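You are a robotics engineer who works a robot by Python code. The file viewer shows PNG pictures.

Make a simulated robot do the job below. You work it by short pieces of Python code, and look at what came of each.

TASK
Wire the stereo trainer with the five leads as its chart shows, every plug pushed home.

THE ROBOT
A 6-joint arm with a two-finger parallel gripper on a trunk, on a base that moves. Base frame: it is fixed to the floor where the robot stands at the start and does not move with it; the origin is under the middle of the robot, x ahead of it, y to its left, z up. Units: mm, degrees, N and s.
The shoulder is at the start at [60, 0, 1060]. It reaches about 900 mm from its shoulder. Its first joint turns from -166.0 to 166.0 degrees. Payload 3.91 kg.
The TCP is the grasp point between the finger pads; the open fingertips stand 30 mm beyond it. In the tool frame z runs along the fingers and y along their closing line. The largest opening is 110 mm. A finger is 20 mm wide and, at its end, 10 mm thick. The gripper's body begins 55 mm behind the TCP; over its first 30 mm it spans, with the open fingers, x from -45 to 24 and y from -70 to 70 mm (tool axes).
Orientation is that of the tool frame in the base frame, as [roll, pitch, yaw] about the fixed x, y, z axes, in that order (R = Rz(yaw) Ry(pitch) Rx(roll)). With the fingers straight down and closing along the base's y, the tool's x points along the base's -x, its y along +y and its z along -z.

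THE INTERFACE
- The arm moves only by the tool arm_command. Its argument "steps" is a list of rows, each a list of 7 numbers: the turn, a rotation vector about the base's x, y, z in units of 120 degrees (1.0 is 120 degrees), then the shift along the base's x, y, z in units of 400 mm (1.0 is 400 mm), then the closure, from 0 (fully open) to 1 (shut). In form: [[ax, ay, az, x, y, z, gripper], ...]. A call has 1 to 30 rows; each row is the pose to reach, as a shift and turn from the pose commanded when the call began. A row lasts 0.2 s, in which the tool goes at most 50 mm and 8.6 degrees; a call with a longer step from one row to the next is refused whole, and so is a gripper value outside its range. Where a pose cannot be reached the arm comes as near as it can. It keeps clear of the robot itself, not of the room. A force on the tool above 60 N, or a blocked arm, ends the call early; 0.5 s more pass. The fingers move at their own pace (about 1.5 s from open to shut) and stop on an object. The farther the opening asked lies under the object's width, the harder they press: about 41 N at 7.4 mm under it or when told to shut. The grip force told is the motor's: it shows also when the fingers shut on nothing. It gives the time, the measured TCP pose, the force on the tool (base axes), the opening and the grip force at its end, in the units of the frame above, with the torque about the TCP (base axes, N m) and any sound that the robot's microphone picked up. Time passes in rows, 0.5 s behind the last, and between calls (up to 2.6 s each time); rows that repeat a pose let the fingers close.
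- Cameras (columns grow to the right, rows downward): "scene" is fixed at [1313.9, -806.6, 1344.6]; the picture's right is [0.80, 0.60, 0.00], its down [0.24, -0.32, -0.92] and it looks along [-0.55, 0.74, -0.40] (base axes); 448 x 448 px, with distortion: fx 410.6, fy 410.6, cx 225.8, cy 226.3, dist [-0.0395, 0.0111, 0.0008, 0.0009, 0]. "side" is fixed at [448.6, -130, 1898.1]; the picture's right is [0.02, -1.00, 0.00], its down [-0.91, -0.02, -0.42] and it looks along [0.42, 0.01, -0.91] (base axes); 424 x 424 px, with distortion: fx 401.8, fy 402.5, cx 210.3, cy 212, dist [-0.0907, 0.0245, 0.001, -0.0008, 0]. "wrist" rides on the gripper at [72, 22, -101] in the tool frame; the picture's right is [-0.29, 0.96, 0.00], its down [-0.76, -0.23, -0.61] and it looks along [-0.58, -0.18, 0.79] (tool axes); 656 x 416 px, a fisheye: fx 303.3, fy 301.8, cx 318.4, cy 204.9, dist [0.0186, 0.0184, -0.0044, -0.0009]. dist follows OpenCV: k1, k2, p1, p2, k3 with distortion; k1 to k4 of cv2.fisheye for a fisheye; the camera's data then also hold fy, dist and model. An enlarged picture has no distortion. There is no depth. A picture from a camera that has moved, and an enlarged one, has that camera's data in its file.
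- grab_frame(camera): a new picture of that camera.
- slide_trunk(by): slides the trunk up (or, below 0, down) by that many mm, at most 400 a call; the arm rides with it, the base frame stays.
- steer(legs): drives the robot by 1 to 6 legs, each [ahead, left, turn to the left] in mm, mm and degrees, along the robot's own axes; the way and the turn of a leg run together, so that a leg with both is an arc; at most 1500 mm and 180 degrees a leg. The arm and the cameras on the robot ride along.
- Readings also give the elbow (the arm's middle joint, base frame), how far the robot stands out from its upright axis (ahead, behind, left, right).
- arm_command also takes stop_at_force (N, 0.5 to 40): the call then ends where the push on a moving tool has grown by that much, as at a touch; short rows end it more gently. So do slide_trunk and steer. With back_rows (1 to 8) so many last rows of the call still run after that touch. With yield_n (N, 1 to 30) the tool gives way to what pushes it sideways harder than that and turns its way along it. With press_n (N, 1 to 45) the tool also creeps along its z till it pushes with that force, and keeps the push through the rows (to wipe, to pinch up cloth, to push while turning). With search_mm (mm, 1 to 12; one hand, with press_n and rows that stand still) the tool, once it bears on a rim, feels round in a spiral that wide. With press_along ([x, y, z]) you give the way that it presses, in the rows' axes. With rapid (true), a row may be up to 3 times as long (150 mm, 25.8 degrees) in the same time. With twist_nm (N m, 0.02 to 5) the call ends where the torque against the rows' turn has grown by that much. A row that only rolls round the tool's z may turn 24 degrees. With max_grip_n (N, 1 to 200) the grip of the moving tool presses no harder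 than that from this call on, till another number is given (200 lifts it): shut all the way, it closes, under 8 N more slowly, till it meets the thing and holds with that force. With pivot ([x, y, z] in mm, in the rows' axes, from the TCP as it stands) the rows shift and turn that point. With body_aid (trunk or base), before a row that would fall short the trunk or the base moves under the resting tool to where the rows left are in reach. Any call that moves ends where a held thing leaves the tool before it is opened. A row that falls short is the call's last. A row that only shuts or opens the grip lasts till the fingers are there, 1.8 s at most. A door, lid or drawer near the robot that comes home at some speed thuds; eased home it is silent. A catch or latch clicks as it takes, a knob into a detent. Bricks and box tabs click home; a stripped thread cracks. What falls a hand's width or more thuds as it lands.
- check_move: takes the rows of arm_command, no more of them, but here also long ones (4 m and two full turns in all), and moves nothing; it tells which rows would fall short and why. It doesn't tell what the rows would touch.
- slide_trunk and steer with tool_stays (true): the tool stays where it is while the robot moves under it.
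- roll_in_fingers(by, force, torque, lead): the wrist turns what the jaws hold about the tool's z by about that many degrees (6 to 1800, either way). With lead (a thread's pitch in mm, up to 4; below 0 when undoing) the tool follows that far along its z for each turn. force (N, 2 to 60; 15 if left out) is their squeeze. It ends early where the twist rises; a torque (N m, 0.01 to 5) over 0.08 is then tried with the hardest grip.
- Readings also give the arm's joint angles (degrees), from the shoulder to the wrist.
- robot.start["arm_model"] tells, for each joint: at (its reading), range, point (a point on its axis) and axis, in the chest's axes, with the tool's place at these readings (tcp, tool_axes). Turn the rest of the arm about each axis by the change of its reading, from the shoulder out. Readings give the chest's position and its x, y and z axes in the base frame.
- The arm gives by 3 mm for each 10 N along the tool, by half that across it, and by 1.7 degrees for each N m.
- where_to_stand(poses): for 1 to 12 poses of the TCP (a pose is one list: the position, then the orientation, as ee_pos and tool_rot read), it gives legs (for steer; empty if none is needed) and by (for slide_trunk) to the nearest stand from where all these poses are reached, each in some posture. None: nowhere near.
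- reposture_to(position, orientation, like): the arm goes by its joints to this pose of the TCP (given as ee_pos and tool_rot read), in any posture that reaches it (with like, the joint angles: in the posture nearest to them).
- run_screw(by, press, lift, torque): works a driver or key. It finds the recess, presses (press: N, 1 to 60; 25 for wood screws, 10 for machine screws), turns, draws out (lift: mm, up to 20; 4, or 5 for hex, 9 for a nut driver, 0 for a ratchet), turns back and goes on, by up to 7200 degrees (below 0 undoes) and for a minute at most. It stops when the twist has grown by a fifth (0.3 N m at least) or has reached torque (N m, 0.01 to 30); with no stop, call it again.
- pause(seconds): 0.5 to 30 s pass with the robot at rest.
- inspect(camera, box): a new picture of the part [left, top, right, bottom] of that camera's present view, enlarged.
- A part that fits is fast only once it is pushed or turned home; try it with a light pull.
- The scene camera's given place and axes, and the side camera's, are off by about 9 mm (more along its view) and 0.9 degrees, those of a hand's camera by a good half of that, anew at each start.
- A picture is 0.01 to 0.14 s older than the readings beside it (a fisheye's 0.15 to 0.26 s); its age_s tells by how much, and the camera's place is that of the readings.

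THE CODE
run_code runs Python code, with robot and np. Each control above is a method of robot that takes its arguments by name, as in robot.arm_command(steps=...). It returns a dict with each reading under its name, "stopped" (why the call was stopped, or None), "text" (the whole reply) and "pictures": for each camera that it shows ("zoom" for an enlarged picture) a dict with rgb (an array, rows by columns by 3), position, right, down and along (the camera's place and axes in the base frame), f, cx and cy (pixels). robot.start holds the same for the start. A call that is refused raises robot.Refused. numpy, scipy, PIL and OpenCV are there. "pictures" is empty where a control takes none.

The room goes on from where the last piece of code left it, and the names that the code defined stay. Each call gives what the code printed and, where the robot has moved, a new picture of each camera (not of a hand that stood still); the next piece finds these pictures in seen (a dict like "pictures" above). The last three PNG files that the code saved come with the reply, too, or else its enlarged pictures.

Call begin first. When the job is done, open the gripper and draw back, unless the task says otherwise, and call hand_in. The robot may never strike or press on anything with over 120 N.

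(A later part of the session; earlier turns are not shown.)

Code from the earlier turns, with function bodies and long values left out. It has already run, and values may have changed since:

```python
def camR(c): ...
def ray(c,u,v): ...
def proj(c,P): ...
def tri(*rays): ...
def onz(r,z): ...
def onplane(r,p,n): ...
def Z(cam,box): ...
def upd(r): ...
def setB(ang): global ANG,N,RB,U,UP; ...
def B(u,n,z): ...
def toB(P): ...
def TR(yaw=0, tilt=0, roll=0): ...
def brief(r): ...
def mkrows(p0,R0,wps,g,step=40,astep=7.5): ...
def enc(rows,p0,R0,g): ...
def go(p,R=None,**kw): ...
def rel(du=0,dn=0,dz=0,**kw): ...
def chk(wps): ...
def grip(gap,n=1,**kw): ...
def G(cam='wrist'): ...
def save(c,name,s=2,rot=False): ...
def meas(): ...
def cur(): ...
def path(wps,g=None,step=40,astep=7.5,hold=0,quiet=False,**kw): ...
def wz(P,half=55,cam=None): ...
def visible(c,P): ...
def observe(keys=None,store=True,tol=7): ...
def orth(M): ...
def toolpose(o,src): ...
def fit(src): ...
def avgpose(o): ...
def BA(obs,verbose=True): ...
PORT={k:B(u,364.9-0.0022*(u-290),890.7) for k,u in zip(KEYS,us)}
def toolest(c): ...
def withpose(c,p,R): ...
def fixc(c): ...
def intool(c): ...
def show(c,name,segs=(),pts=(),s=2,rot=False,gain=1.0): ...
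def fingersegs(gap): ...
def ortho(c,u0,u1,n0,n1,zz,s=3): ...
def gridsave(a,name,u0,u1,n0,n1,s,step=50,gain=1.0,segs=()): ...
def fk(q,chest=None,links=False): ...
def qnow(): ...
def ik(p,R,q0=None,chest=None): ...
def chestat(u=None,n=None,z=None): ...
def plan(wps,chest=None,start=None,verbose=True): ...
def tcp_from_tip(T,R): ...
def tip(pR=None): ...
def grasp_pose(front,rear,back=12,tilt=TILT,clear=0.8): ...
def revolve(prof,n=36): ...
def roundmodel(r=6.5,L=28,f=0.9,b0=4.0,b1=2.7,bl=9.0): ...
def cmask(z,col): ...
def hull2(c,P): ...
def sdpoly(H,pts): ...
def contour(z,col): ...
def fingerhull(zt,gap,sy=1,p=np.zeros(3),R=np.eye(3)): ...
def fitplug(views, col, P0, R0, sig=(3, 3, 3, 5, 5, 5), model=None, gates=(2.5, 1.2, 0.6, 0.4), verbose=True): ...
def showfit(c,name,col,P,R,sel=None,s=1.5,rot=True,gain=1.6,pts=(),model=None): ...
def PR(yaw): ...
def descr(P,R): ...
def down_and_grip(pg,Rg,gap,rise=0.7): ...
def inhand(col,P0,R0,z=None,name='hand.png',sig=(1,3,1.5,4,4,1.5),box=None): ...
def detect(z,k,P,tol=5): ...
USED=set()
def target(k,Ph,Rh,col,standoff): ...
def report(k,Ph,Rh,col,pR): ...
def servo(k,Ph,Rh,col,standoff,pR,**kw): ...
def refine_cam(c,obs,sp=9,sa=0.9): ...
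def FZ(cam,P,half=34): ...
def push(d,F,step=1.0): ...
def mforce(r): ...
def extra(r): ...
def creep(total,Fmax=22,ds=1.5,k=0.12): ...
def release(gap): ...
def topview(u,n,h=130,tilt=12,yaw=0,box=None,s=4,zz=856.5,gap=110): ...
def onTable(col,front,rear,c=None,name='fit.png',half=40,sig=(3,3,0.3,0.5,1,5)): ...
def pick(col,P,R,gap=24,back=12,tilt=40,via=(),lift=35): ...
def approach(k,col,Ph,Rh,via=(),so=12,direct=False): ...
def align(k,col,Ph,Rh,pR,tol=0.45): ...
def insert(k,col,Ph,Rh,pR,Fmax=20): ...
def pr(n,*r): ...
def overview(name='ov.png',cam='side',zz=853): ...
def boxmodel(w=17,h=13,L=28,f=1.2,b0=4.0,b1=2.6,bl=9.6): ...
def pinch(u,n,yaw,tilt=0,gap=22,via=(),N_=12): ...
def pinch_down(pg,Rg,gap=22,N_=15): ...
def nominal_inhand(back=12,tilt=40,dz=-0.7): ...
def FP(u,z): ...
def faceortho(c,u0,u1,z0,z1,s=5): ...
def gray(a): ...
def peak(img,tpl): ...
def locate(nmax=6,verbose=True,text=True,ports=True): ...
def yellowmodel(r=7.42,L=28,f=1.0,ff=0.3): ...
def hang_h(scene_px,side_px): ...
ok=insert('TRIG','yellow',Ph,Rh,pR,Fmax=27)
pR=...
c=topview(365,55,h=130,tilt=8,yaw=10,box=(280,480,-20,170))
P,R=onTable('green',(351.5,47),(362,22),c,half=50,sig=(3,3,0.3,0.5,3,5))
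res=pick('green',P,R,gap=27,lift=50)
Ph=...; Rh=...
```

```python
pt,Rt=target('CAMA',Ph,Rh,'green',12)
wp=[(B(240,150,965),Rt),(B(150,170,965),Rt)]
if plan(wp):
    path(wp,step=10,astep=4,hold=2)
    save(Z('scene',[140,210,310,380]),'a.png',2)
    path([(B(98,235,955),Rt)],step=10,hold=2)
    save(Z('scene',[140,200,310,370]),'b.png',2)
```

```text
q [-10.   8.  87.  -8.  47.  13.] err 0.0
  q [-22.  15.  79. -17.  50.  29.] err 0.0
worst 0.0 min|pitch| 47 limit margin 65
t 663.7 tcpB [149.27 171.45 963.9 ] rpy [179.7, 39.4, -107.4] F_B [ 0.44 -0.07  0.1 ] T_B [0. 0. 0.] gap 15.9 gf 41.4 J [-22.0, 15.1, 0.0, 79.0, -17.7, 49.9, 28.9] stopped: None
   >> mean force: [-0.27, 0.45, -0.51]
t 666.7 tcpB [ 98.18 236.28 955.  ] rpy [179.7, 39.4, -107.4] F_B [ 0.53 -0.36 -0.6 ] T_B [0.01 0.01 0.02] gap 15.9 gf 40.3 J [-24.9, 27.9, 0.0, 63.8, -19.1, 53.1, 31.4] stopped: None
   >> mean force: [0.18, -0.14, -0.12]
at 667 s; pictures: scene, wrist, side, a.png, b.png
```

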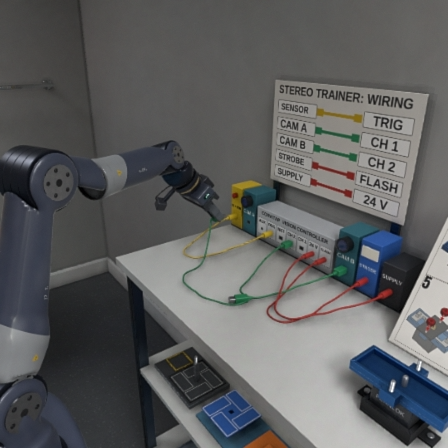

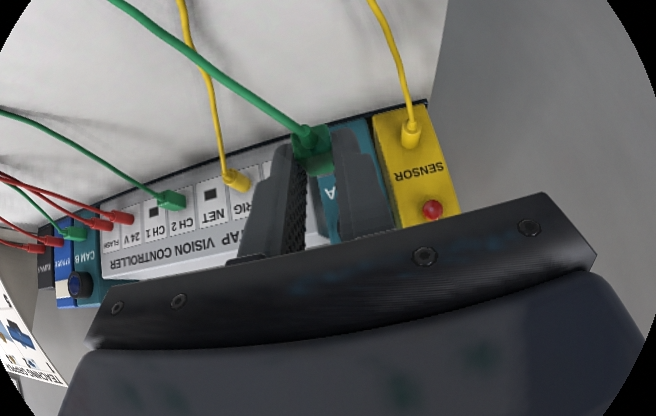

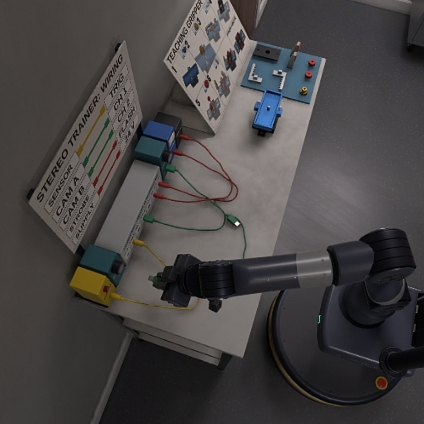

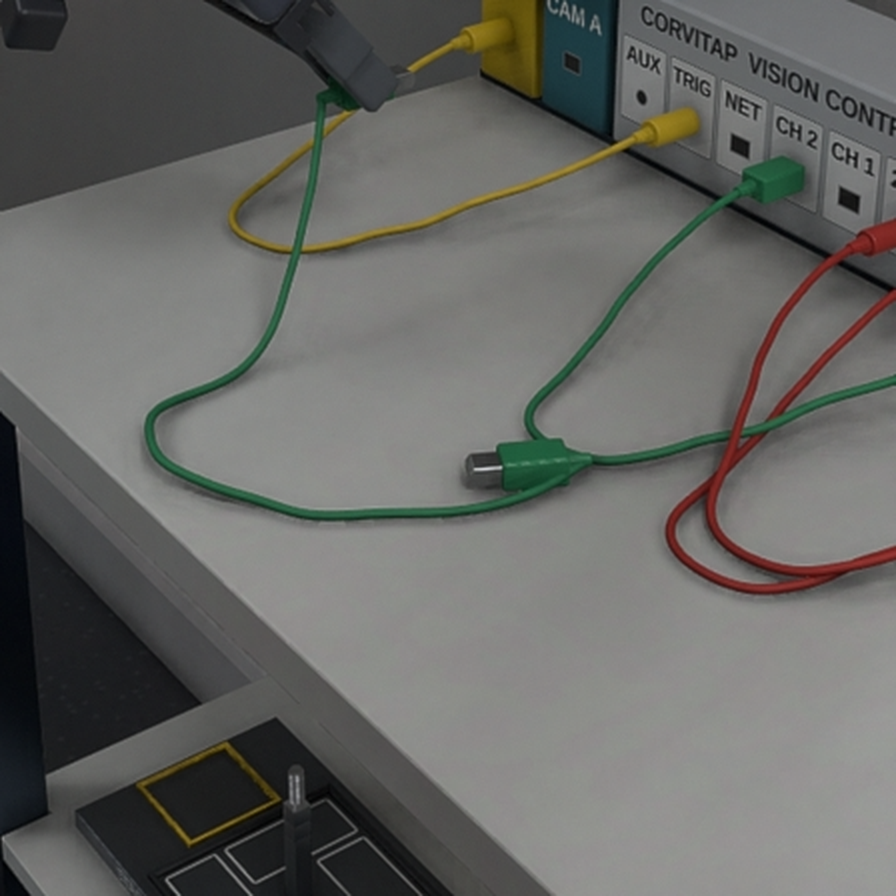

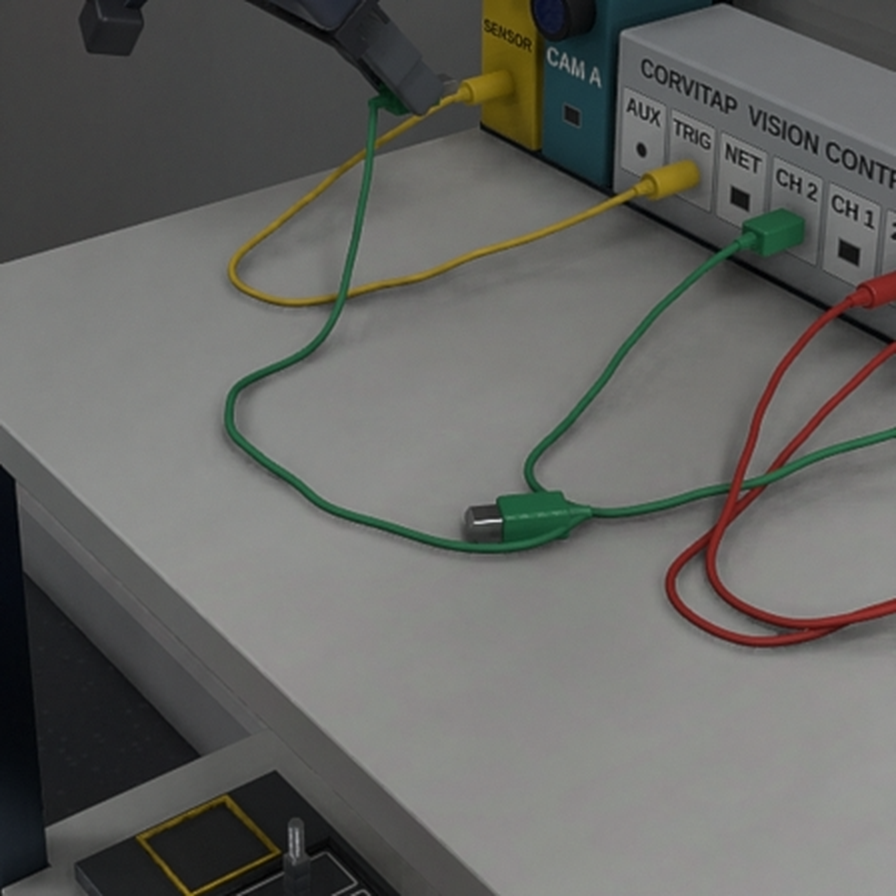

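```python
Pn,Rn_=nominal_inhand(12,40)
pR=approach('CAMA','green',Ph,Rh,via=[(pt-N*35+UP*20,Rt)])
ok=None
if pR:
    Ph,Rh=inhand('green',Pn,Rn_,sig=(0.5,1,0.3,0.3,1,0.3))
    pR=align('CAMA','green',Ph,Rh,pR,tol=0.6)
if pR:
    ok=insert('CAMA','green',Ph,Rh,pR,Fmax=24);print('snap',ok)
save(FZ('side',PORT['CAMA']-N*10+UP*10),'side.png',2)
```

```text
q [-24.  35.  57. -18.  53.  30.] err 0.0
  q [-23.  38.  54. -18.  52.  30.] err 0.0
  q [-22.  41.  51. -17.  53.  28.] err 0.0
worst 0.0 min|pitch| 52 limit margin 49
t 668.6 tcpB [ 92.57 310.79 914.2 ] rpy [179.7, 39.4, -107.4] F_B [ 0.26  0.18 -1.3 ] T_B [ 0.02 -0.03 -0.04] gap 15.9 gf 40.7 J [-22.1, 40.6, 0.0, 51.2, -17.2, 52.2, 28.2] stopped: None
   >> mean force: [0.07, 0.16, 0.28]
locate ['AUX', 'SENSOR.t', 'TRIG.t', 'NET', 'CH2.t'] rms(sigma) 0.35 corr [0.32 0.51 0.58] [ 0.07 -0.02 -0.03]
CAMA pin tip - port (u,n,z) [  0.62 -10.38   0.59] | body front [  0.66 -23.88   0.5 ]  yaw 0.15 pitch 0.37 roll -0.22
fit n [262] rms [0.13] x [-0.33 -2.14  0.77  0.49 -0.15  0.22]
CAMA pin tip - port (u,n,z) [-0.35 -2.81 -0.23] | body front [ -0.43 -16.31  -0.18]  yaw -0.33 pitch -0.21 roll 0.00
CAMA pin tip - port (u,n,z) [-0.35 -2.81 -0.23] | body front [ -0.43 -16.31  -0.18]  yaw -0.33 pitch -0.21 roll 0.00
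F [ 1.37 -2.91  2.14] []
  +3.0 tip [ 91.31 344.38 890.12] F [-0.41 -4.93  0.44] gap 15.9 []
  +6.0 tip [ 92.31 347.5  889.25] F [-0.83 -5.47  0.1 ] gap 15.9 []
  +7.5 tip [ 92.15 348.85 888.99] F [-0.37 -8.92  0.17] gap 15.9 []
  +9.0 tip [ 92.12 349.26 889.09] F [  0.12 -10.1   -0.13] gap 15.9 []
  +10.5 tip [ 92.03 349.97 889.72] F [ -0.24 -12.15   0.29] gap 15.9 []
  +12.0 tip [ 90.95 352.86 890.19] F [ 0.18 -8.79 -0.03] gap 15.9 ['heard: snap']
  +13.5 tip [ 91.45 354.23 889.25] F [  0.85 -10.79   0.03] gap 15.9 []
  +15.0 tip [ 91.47 354.33 889.35] F [  2.08 -15.39   1.16] gap 15.9 []
  +16.5 tip [ 91.47 354.33 889.36] F [  1.68 -17.66  -1.14] gap 15.9 []
CAMA pin tip - port (u,n,z) [-0.41 12.57  0.24] | body front [-0.47 -0.93  0.51]  yaw -0.30 pitch -1.14 roll -0.19
snap True
at 683 s; pictures: scene, wrist, side, hand.png, side.png
```

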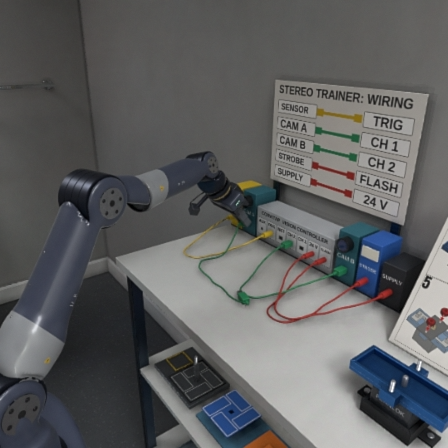

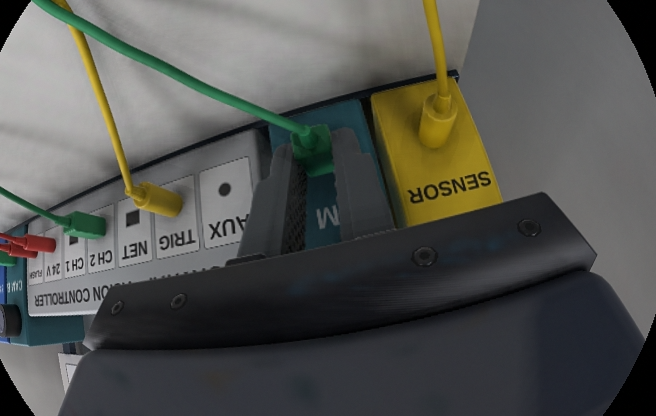

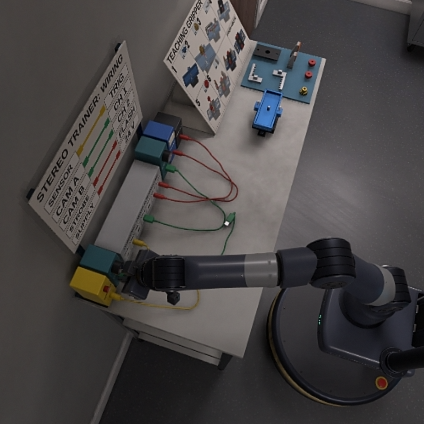

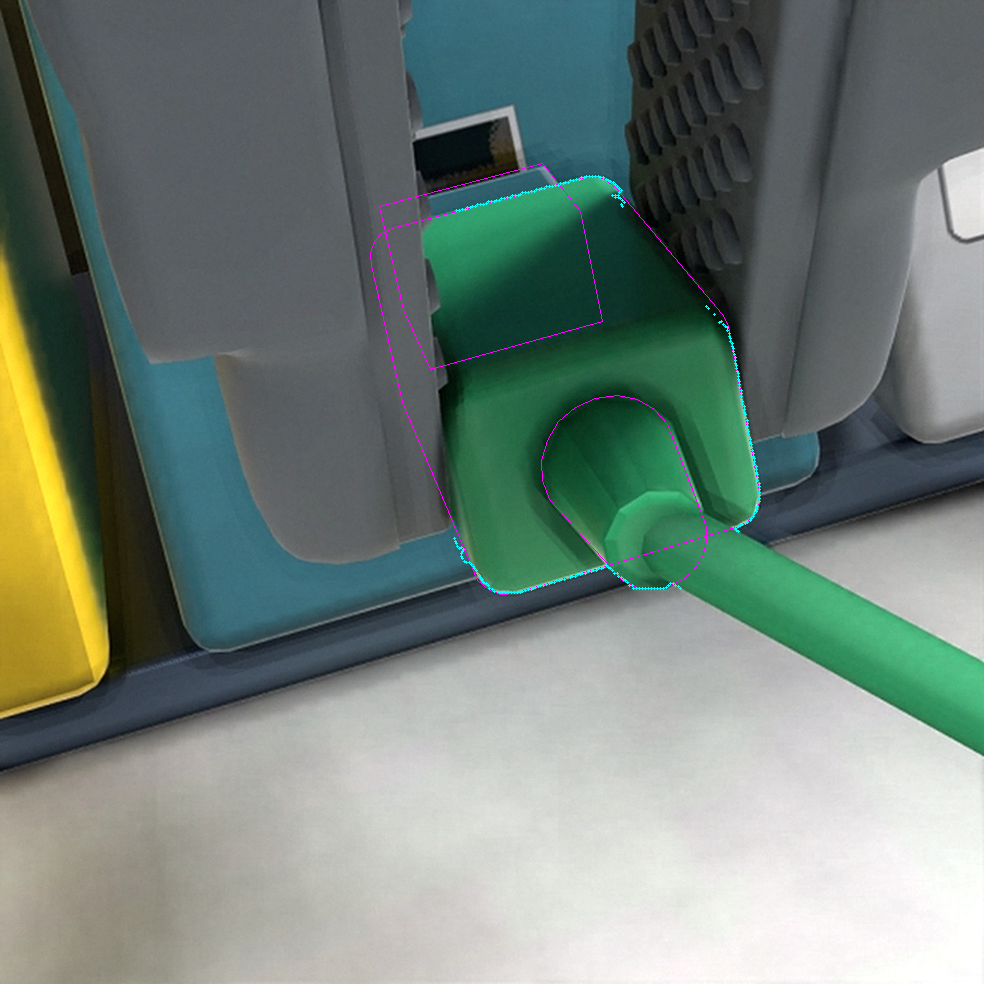

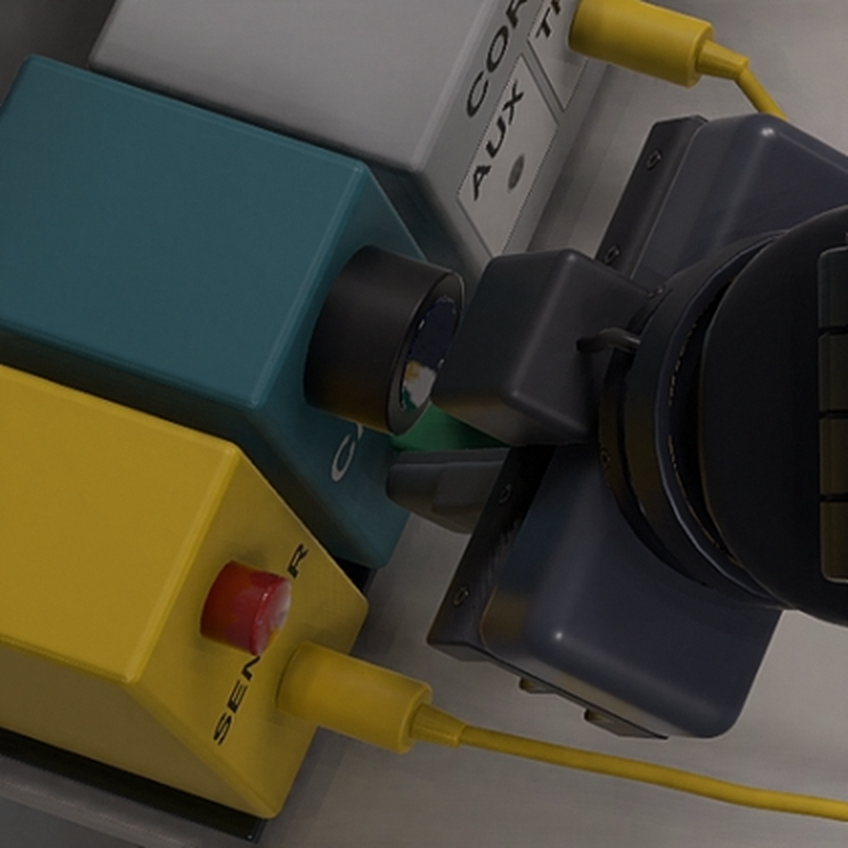

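```python
release(24);USED.add('CAMA')
go(B(200,220,1000),TR(0,28),quiet=True)
c=topview(345,140,h=130,tilt=6,box=(240,450,40,230))
save(withpose(wz(B(350,135,856),60,c),*c['tool']),'a.png',1.6,True)
save(FZ('scene',B(350,135,856),30),'b.png',2)
```

```text
unload [-0.36 -6.99  1.37]
  unload [-0.75 -1.02  0.41]
t 686.1 tcpB [ 91.29 335.74 912.2 ] rpy [179.9, 39.0, -107.8] F_B [-0.28  0.23  0.5 ] T_B [ 0.01 -0.03  0.02] gap 23.8 gf 0.1 J [-21.4, 45.2, 0.0, 43.7, -16.4, 55.1, 26.7] stopped: None
   >> mean force: [-0.2, -0.09, 0.03]
t 688.7 tcpB [ 91.4  304.77 956.7 ] rpy [179.9, 39.0, -107.8] F_B [-0.35  0.1  -0.9 ] T_B [ 0.03 -0.01 -0.01] gap 23.8 gf 0.0 J [-22.6, 39.4, 0.0, 45.7, -16.5, 59.0, 26.8] stopped: None
worst 0.0 min|pitch| 78 limit margin 23
at 692 s; pictures: scene, wrist, side, o.png, a.png, b.png
```

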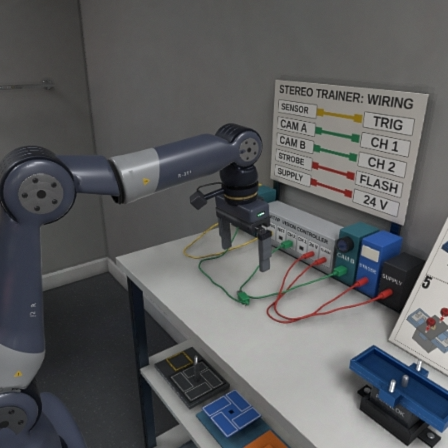

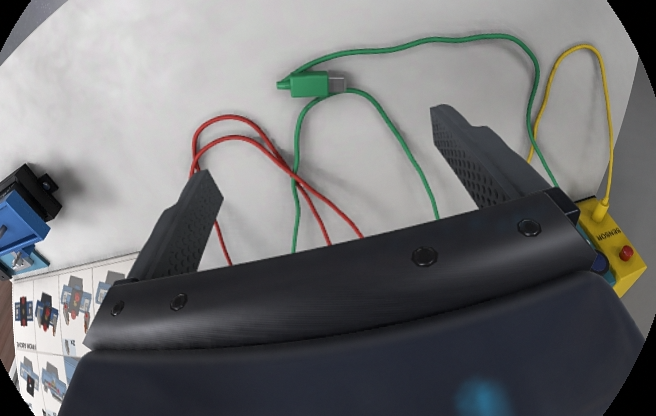

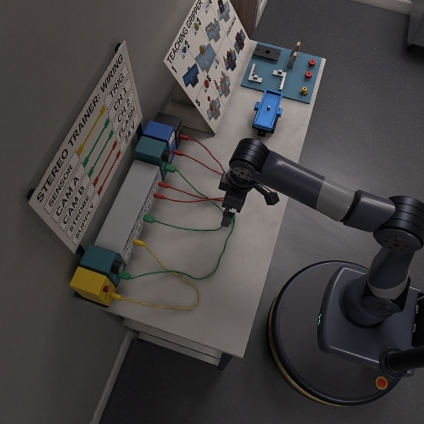

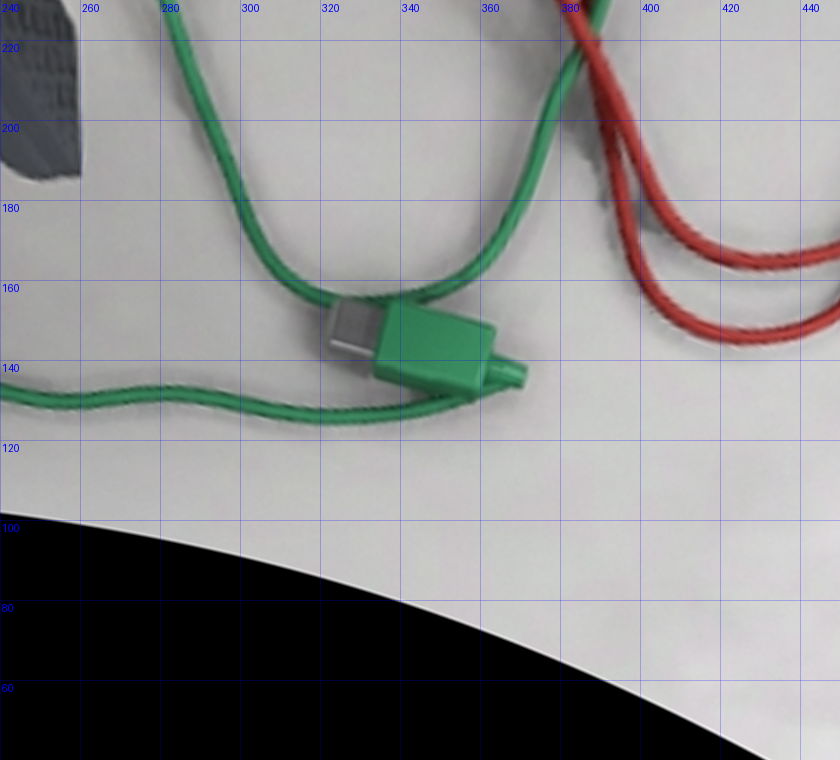

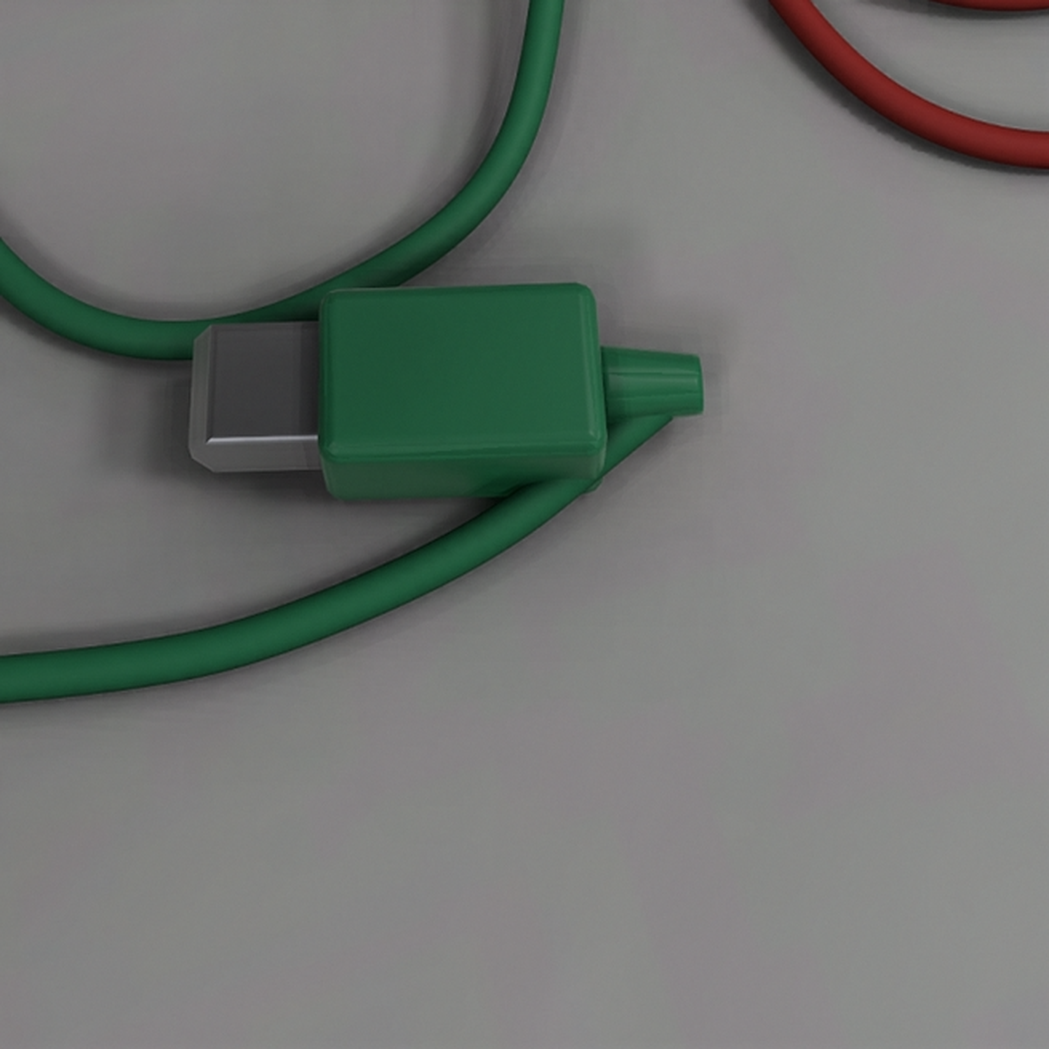

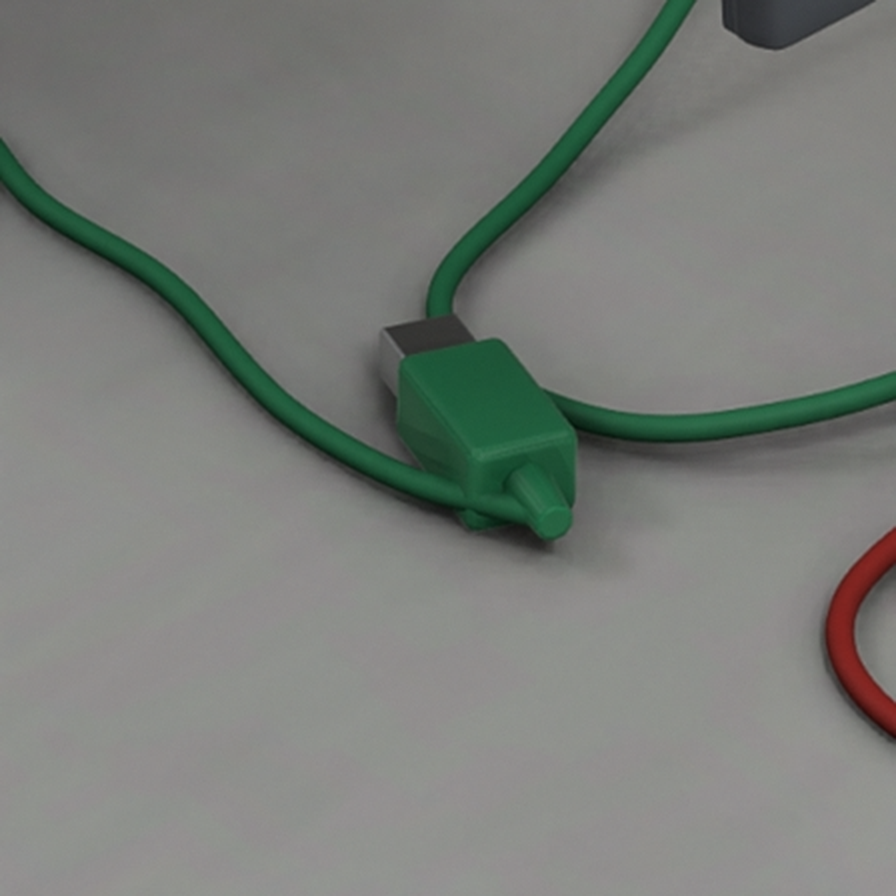

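```python
res=pinch(305,128,-95,gap=16,via=[(B(320,130,990),TR(-50,0))])
if res:
    pg,Rg=res
    c=fixc(G());z=withpose(wz(B(315,130,852),80,c),*c['tool']);gridsave(ortho(z,270,385,95,175,852,9),'o.png',270,385,95,175,9,10,gain=1.5)
    plan([(B(296,100,886),TR(-85,0)),(B(262,75,886),TR(-70,0)),(B(222,52,886),TR(-60,0)),(B(185,38,886),TR(-55,0))])
```

```text
q [  2.  24.  55.   0. 101.  47.] err 0.0
  q [ 1. 24. 59.  0. 97. 94.] err 0.0
  q [ 1. 24. 70.  0. 86. 94.] err 0.0
  q [ 1. 25. 72.  0. 82. 94.] err 0.0
worst 0.0 min|pitch| 82 limit margin 14
t 695.7 tcpB [305.33 128.41 900.1 ] rpy [-180.0, 0.1, 157.9] F_B [0.16 0.15 0.5 ] T_B [ 0.03 -0.   -0.01] gap 16.2 gf 0.1 J [0.4, 24.6, 0.0, 69.9, -0.1, 85.5, 94.1] stopped: None
   >> mean force: [0.05, 0.08, -0.78]
  q [-1. 21. 78.  0. 82. 85.] err 0.0
  q [-5. 17. 82.  0. 81. 75.] err 0.0
  q [-12.  14.  85.   0.  80.  71.] err 0.0
  q [-18.  14.  86.   0.  80.  72.] err 0.0
worst 0.0 min|pitch| 80 limit margin 33
at 696 s; pictures: scene, wrist, side, o.png
```

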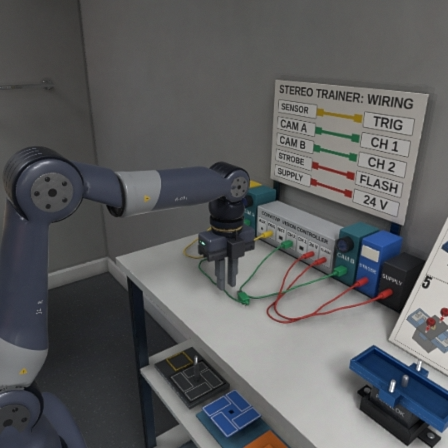

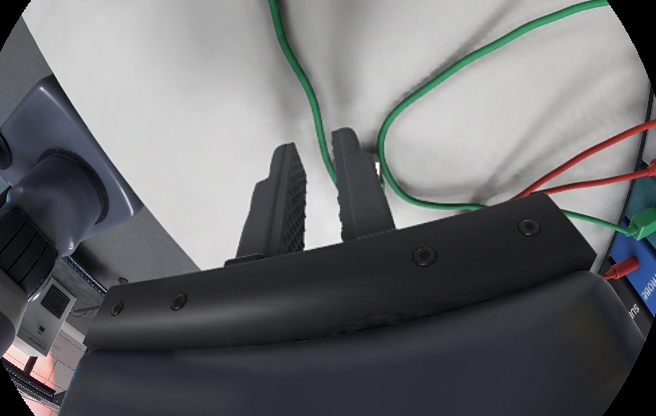

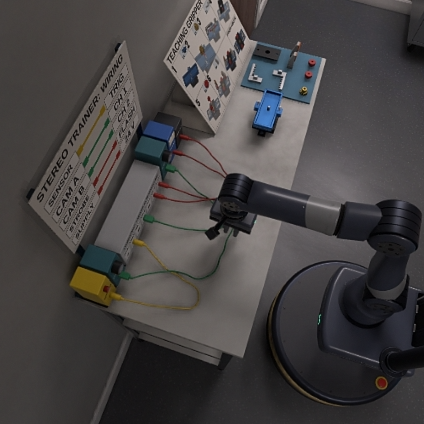

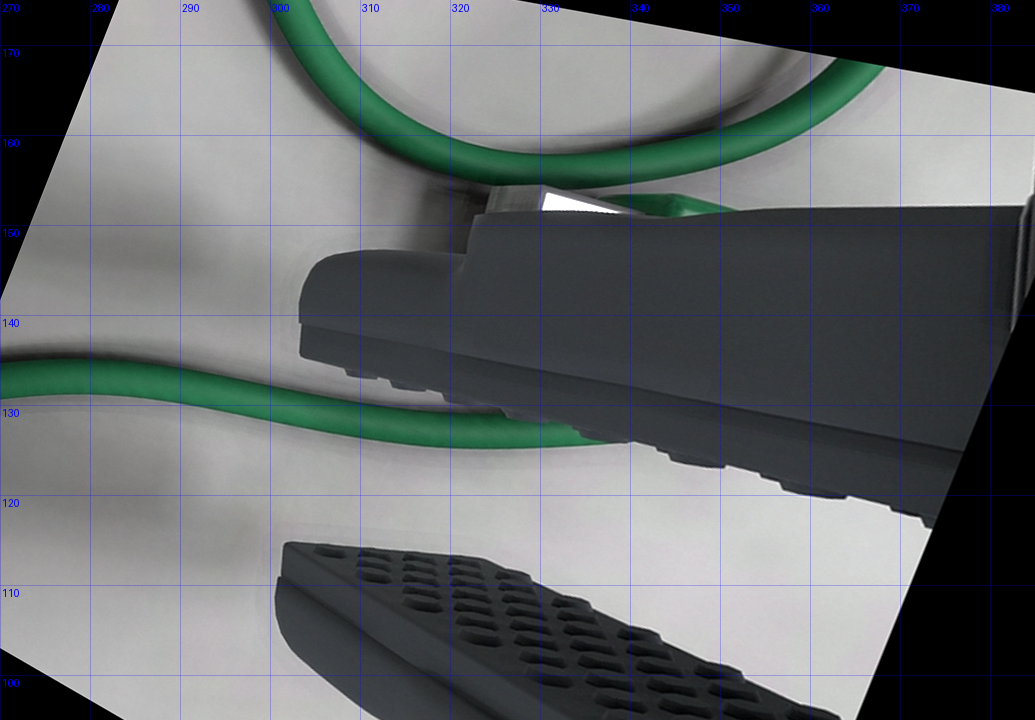

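```python
if pinch_down(pg+N*1.2,Rg,gap=16,N_=15):
    z0_=toB(cur()[0])[2]
    wp=[(B(305,127,z0_+3),TR(-97,0)),(B(301,112,z0_+3),TR(-115,0)),(B(298,102,z0_+3),TR(-138,0))]
    if plan(wp): path(wp,step=3,astep=3,hold=3,stop_at_force=3)
    save(FZ('scene',B(330,110,856),45),'a.png',2);save(FZ('side',B(330,110,856),45),'b.png',2)
```

```text
t 698.8 tcpB [303.84 130.14 881.2 ] rpy [-180.0, 0.1, 157.9] F_B [-0.36 -0.53  0.2 ] T_B [-0.   -0.02  0.01] gap 16.2 gf 0.1 J [0.5, 25.6, 0.0, 71.8, -0.1, 82.6, 94.0] stopped: stopped in row 8: the force on the tool changed by as much as was asked; the commanded pose now lies on the row's line, as far along as the tool got
   >> stopped in row 8: the force on the tool changed by as much as was asked; the commanded pose now lies on the row's line, as far along as the tool got
t 701.1 tcpB [303.78 130.02 881.4 ] rpy [179.9, 0.2, 158.0] F_B [-0.46  0.48  0.3 ] T_B [ 0.   -0.01 -0.03] gap 3.0 gf 16.6 J [0.5, 25.4, 0.0, 72.0, -0.1, 82.4, 94.0] stopped: None
   >> mean force: [-0.26, 0.08, -0.02]
  q [ 1. 25. 72.  0. 83. 96.] err 0.0
  q [  0.  22.  75.   0.  82. 115.] err 0.0
  q [ -0.  21.  77.   0.  82. 138.] err 0.0
worst 0.0 min|pitch| 82 limit margin 32
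t 705.3 tcpB [298.99 102.34 884.  ] rpy [-180.0, 0.3, 114.7] F_B [ 0.41  0.02 -0.7 ] T_B [ 0.02 -0.    0.  ] gap 3.0 gf 16.7 J [-0.2, 21.3, 0.0, 77.1, -0.1, 81.8, 138.0] stopped: None
   >> mean force: [-0.01, -0.19, -0.18]
at 705 s; pictures: scene, wrist, side, a.png, b.png
```

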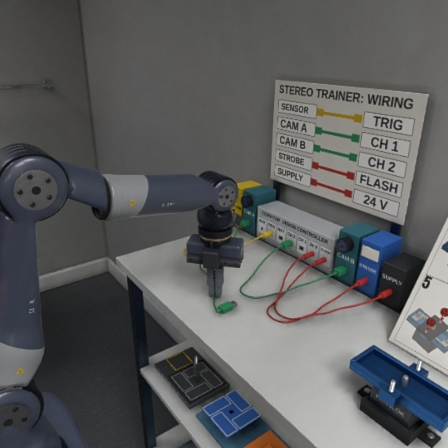

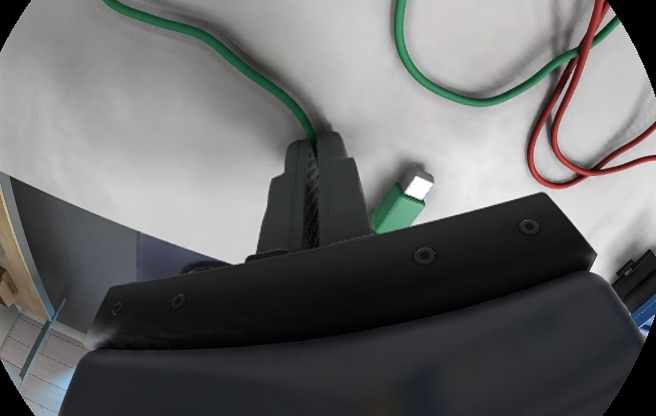

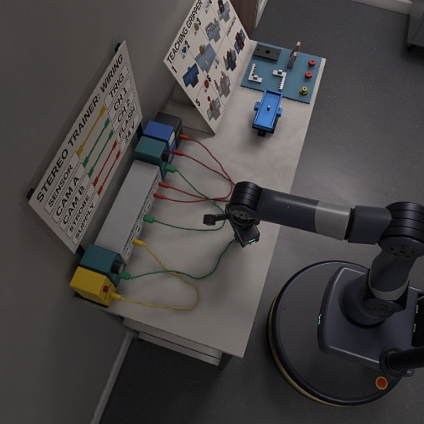

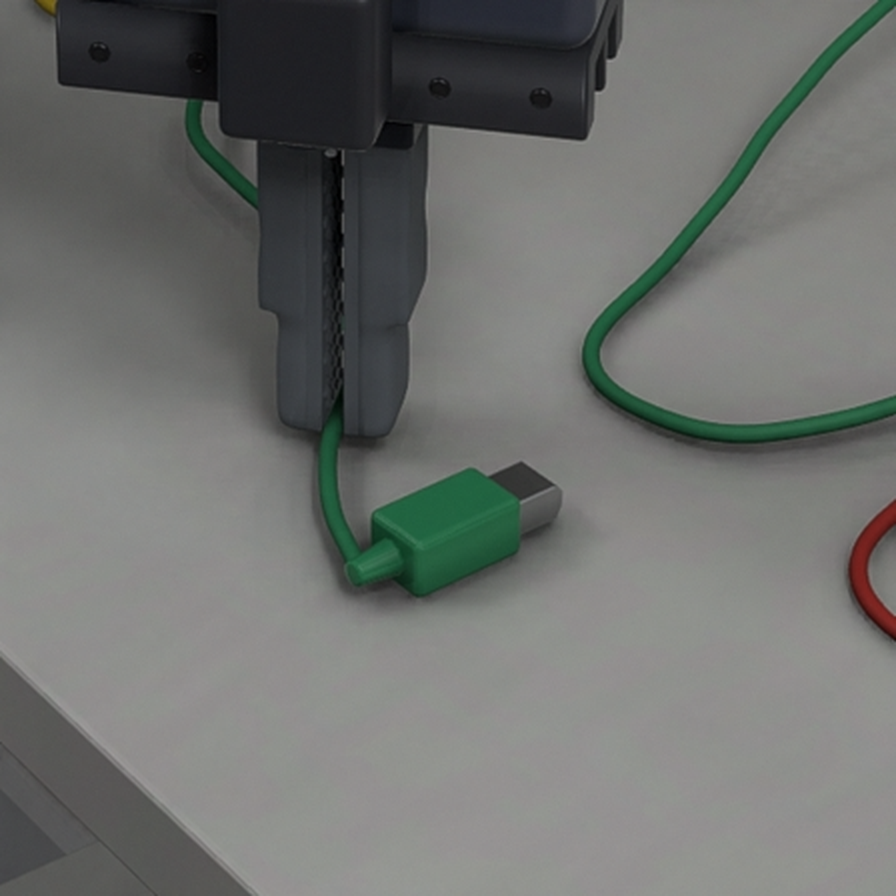

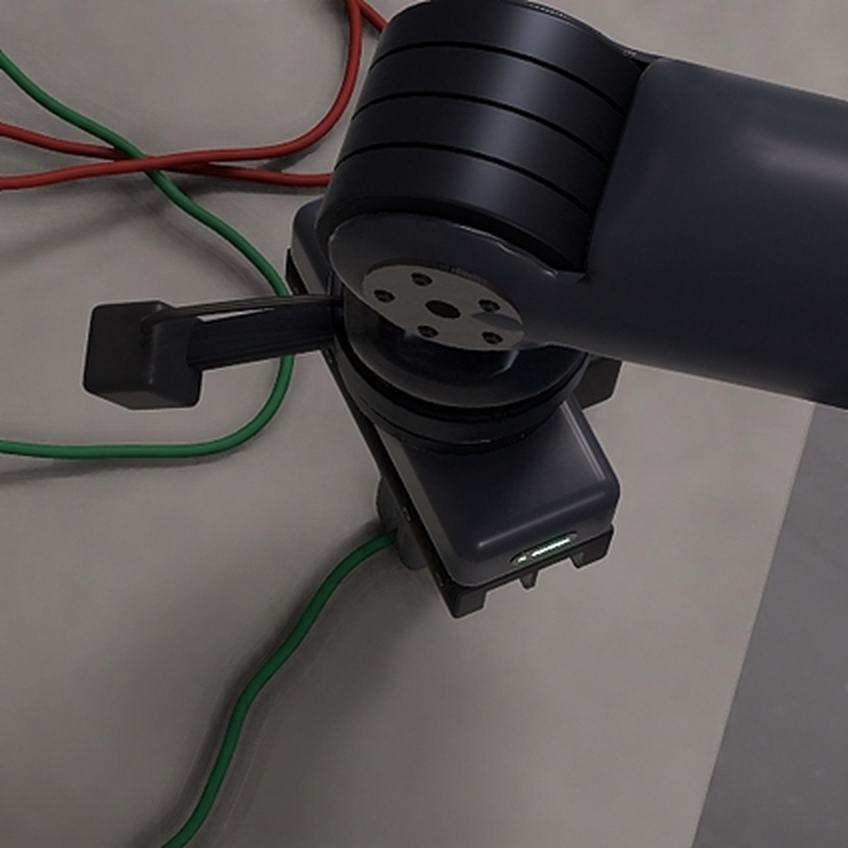

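```python
grip(14,3,max_grip_n=200)
rel(dz=70,step=12,quiet=True)
wp=[(B(320,105,975),TR(-70,0))]
if plan(wp): path(wp,quiet=True)
c=topview(345,105,h=125,tilt=6,box=(250,440,20,200))
```

```text
t 706.3 tcpB [299.46 102.18 883.  ] rpy [-180.0, 0.3, 114.7] F_B [-0.17 -0.79 -0.2 ] T_B [ 0.02 -0.02 -0.02] gap 14.1 gf 0.1 J [-0.1, 21.3, 0.0, 77.2, -0.1, 81.8, 138.0] stopped: None
   >> mean force: [-0.26, -0.09, 0.1]
  q [ 3. 20. 63.  0. 97. 67.] err 0.0
worst 0.0 min|pitch| 94 limit margin 18
worst 0.0 min|pitch| 90 limit margin 20
at 713 s; pictures: scene, wrist, side, o.png
```

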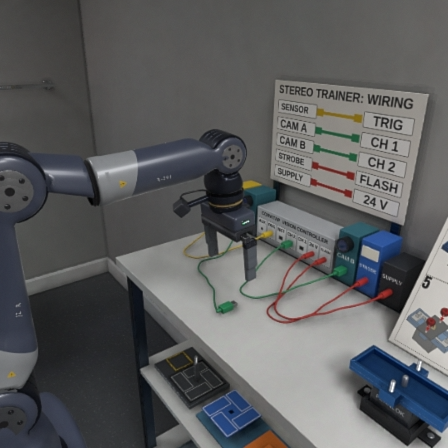

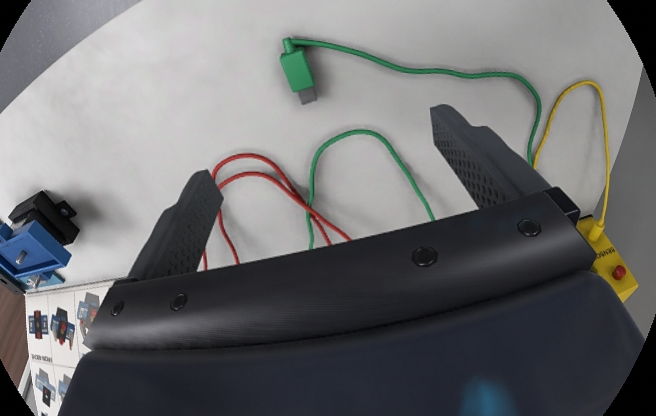

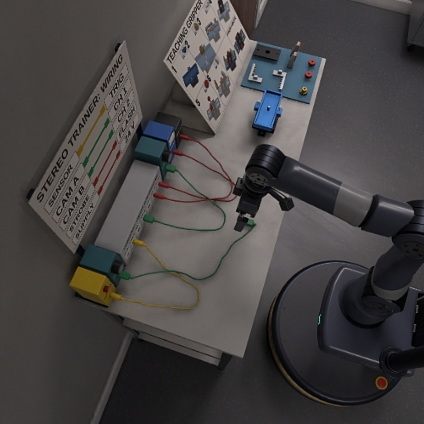

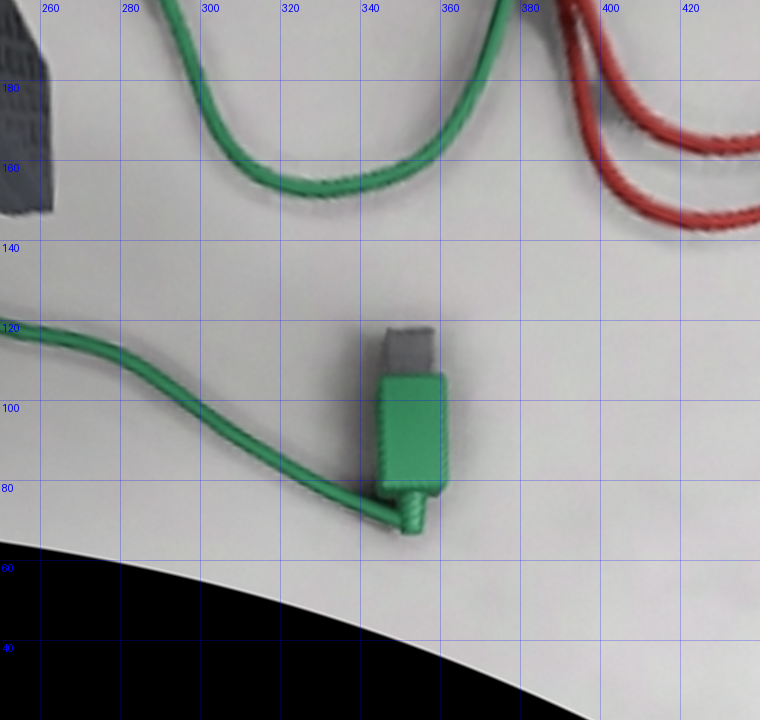

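```python
P,R=onTable('green',(352.5,104.5),(353,77),c,half=50,sig=(3,3,0.3,0.5,3,5))
res=pick('green',P,R,gap=24,lift=45)
pR=None
if res:
    Ph,Rh=res
    pt,Rt=target('CH1',Ph,Rh,'green',14)
    wp=[(B(335,130,955),Rt),(B(305,220,955),Rt)]
    if plan(wp):
        path(wp,step=10,astep=4,hold=1)
        pR=approach('CH1','green',Ph,Rh,via=[(pt-N*35+UP*22,Rt)],so=14)
        save(Z('wrist',[215,40,435,260]),'w.png',1.6,True)
        save(FZ('scene',B(250,260,880),70),'scene.png',2)
```

```text
fit n [487] rms [0.06] x [-0.46  0.74 -0.64  0.52  0.43  0.11]
front [352.02 105.23 856.2 ] yaw 1.15 pitch 0.52 roll 0.43
  q [ 12.  -4. 101.  12.  44. -19.] err 0.0
  q [ 12.  -1. 107.  14.  36. -22.] err 0.0
  q [ 12.   0. 110.  16.  31. -24.] err 0.0
worst 0.0 min|pitch| 31 limit margin 42
fit n [461] rms [0.06] x [ 0.27  0.36  0.29  0.37  0.11 -0.04]
front [352.29 105.6  857.14] yaw 1.11 pitch 0.37 roll 0.11
t 719.2 tcpB [352.67  73.92 880.5 ] rpy [-180.0, 40.1, -106.1] F_B [0.19 0.06 0.9 ] T_B [-0.03 -0.02 -0.01] gap 23.3 gf 0.2 J [11.7, 0.6, 0.0, 109.9, 16.5, 31.2, -24.4] stopped: stopped in row 7: the force on the tool changed by as much as was asked; the commanded pose now lies on the row's line, as far along as the tool got
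   >> stopped in row 7: the force on the tool changed by as much as was asked; the commanded pose now lies on the row's line, as far along as the tool got
low corner [352.43  85.59 851.11]
t 720.8 tcpB [353.01  74.86 880.9 ] rpy [-180.0, 40.1, -106.1] F_B [ 0.95 -0.02  0.8 ] T_B [-0.    0.01  0.  ] gap 15.5 gf 40.8 J [11.7, 0.6, 0.0, 109.8, 16.5, 31.3, -24.3] stopped: None
   >> mean force: [-0.08, -0.09, 0.24]
t 722.3 tcpB [353.51  76.28 924.7 ] rpy [179.9, 40.1, -106.1] F_B [-0.14  0.79 -0.4 ] T_B [-0.01 -0.   -0.01] gap 15.5 gf 41.5 J [11.7, -2.1, 0.0, 103.9, 13.4, 39.6, -20.6] stopped: None
   >> mean force: [-0.15, -0.4, 0.1]
fit n [202] rms [0.09] x [-0.04 -0.49  0.27  0.44  0.12  0.09]
  q [ 6.  5. 92.  5. 44. -8.] err 0.0
  q [ 0. 18. 77.  0. 45. -1.] err 0.0
worst 0.0 min|pitch| 44 limit margin 60
t 726.8 tcpB [305.96 220.88 954.6 ] rpy [179.7, 39.6, -107.8] F_B [ 0.24  0.91 -1.  ] T_B [ 0.01 -0.02  0.  ] gap 15.5 gf 41.7 J [0.7, 18.6, 0.0, 76.7, 0.8, 45.2, -0.8] stopped: None
  q [-1. 27. 68. -1. 45.  1.] err 0.0
  q [-1. 31. 66. -1. 43.  1.] err 0.0
  q [-1. 33. 63. -1. 44.  1.] err 0.0
worst 0.0 min|pitch| 43 limit margin 61
t 728.7 tcpB [297.26 307.3  913.3 ] rpy [179.7, 39.6, -107.8] F_B [ 0.18 -0.26 -0.1 ] T_B [-0.02 -0.02  0.04] gap 15.5 gf 40.9 J [-0.4, 33.4, 0.0, 62.8, -0.2, 44.2, 0.6] stopped: None
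   >> mean force: [0.25, 0.37, -0.52]
locate ['NET', 'TRIG.t', 'CAMB.t', 'AUX', 'STROBE.t'] rms(sigma) 0.33 corr [0.02 0.65 0.42] [0.06 0.02 0.  ]
CH1 pin tip - port (u,n,z) [  0.52 -12.43   0.44] | body front [  0.46 -25.93   0.43]  yaw -0.23 pitch 0.08 roll 0.36
at 729 s; pictures: scene, wrist, side, hand.png, w.png, scene.png
```

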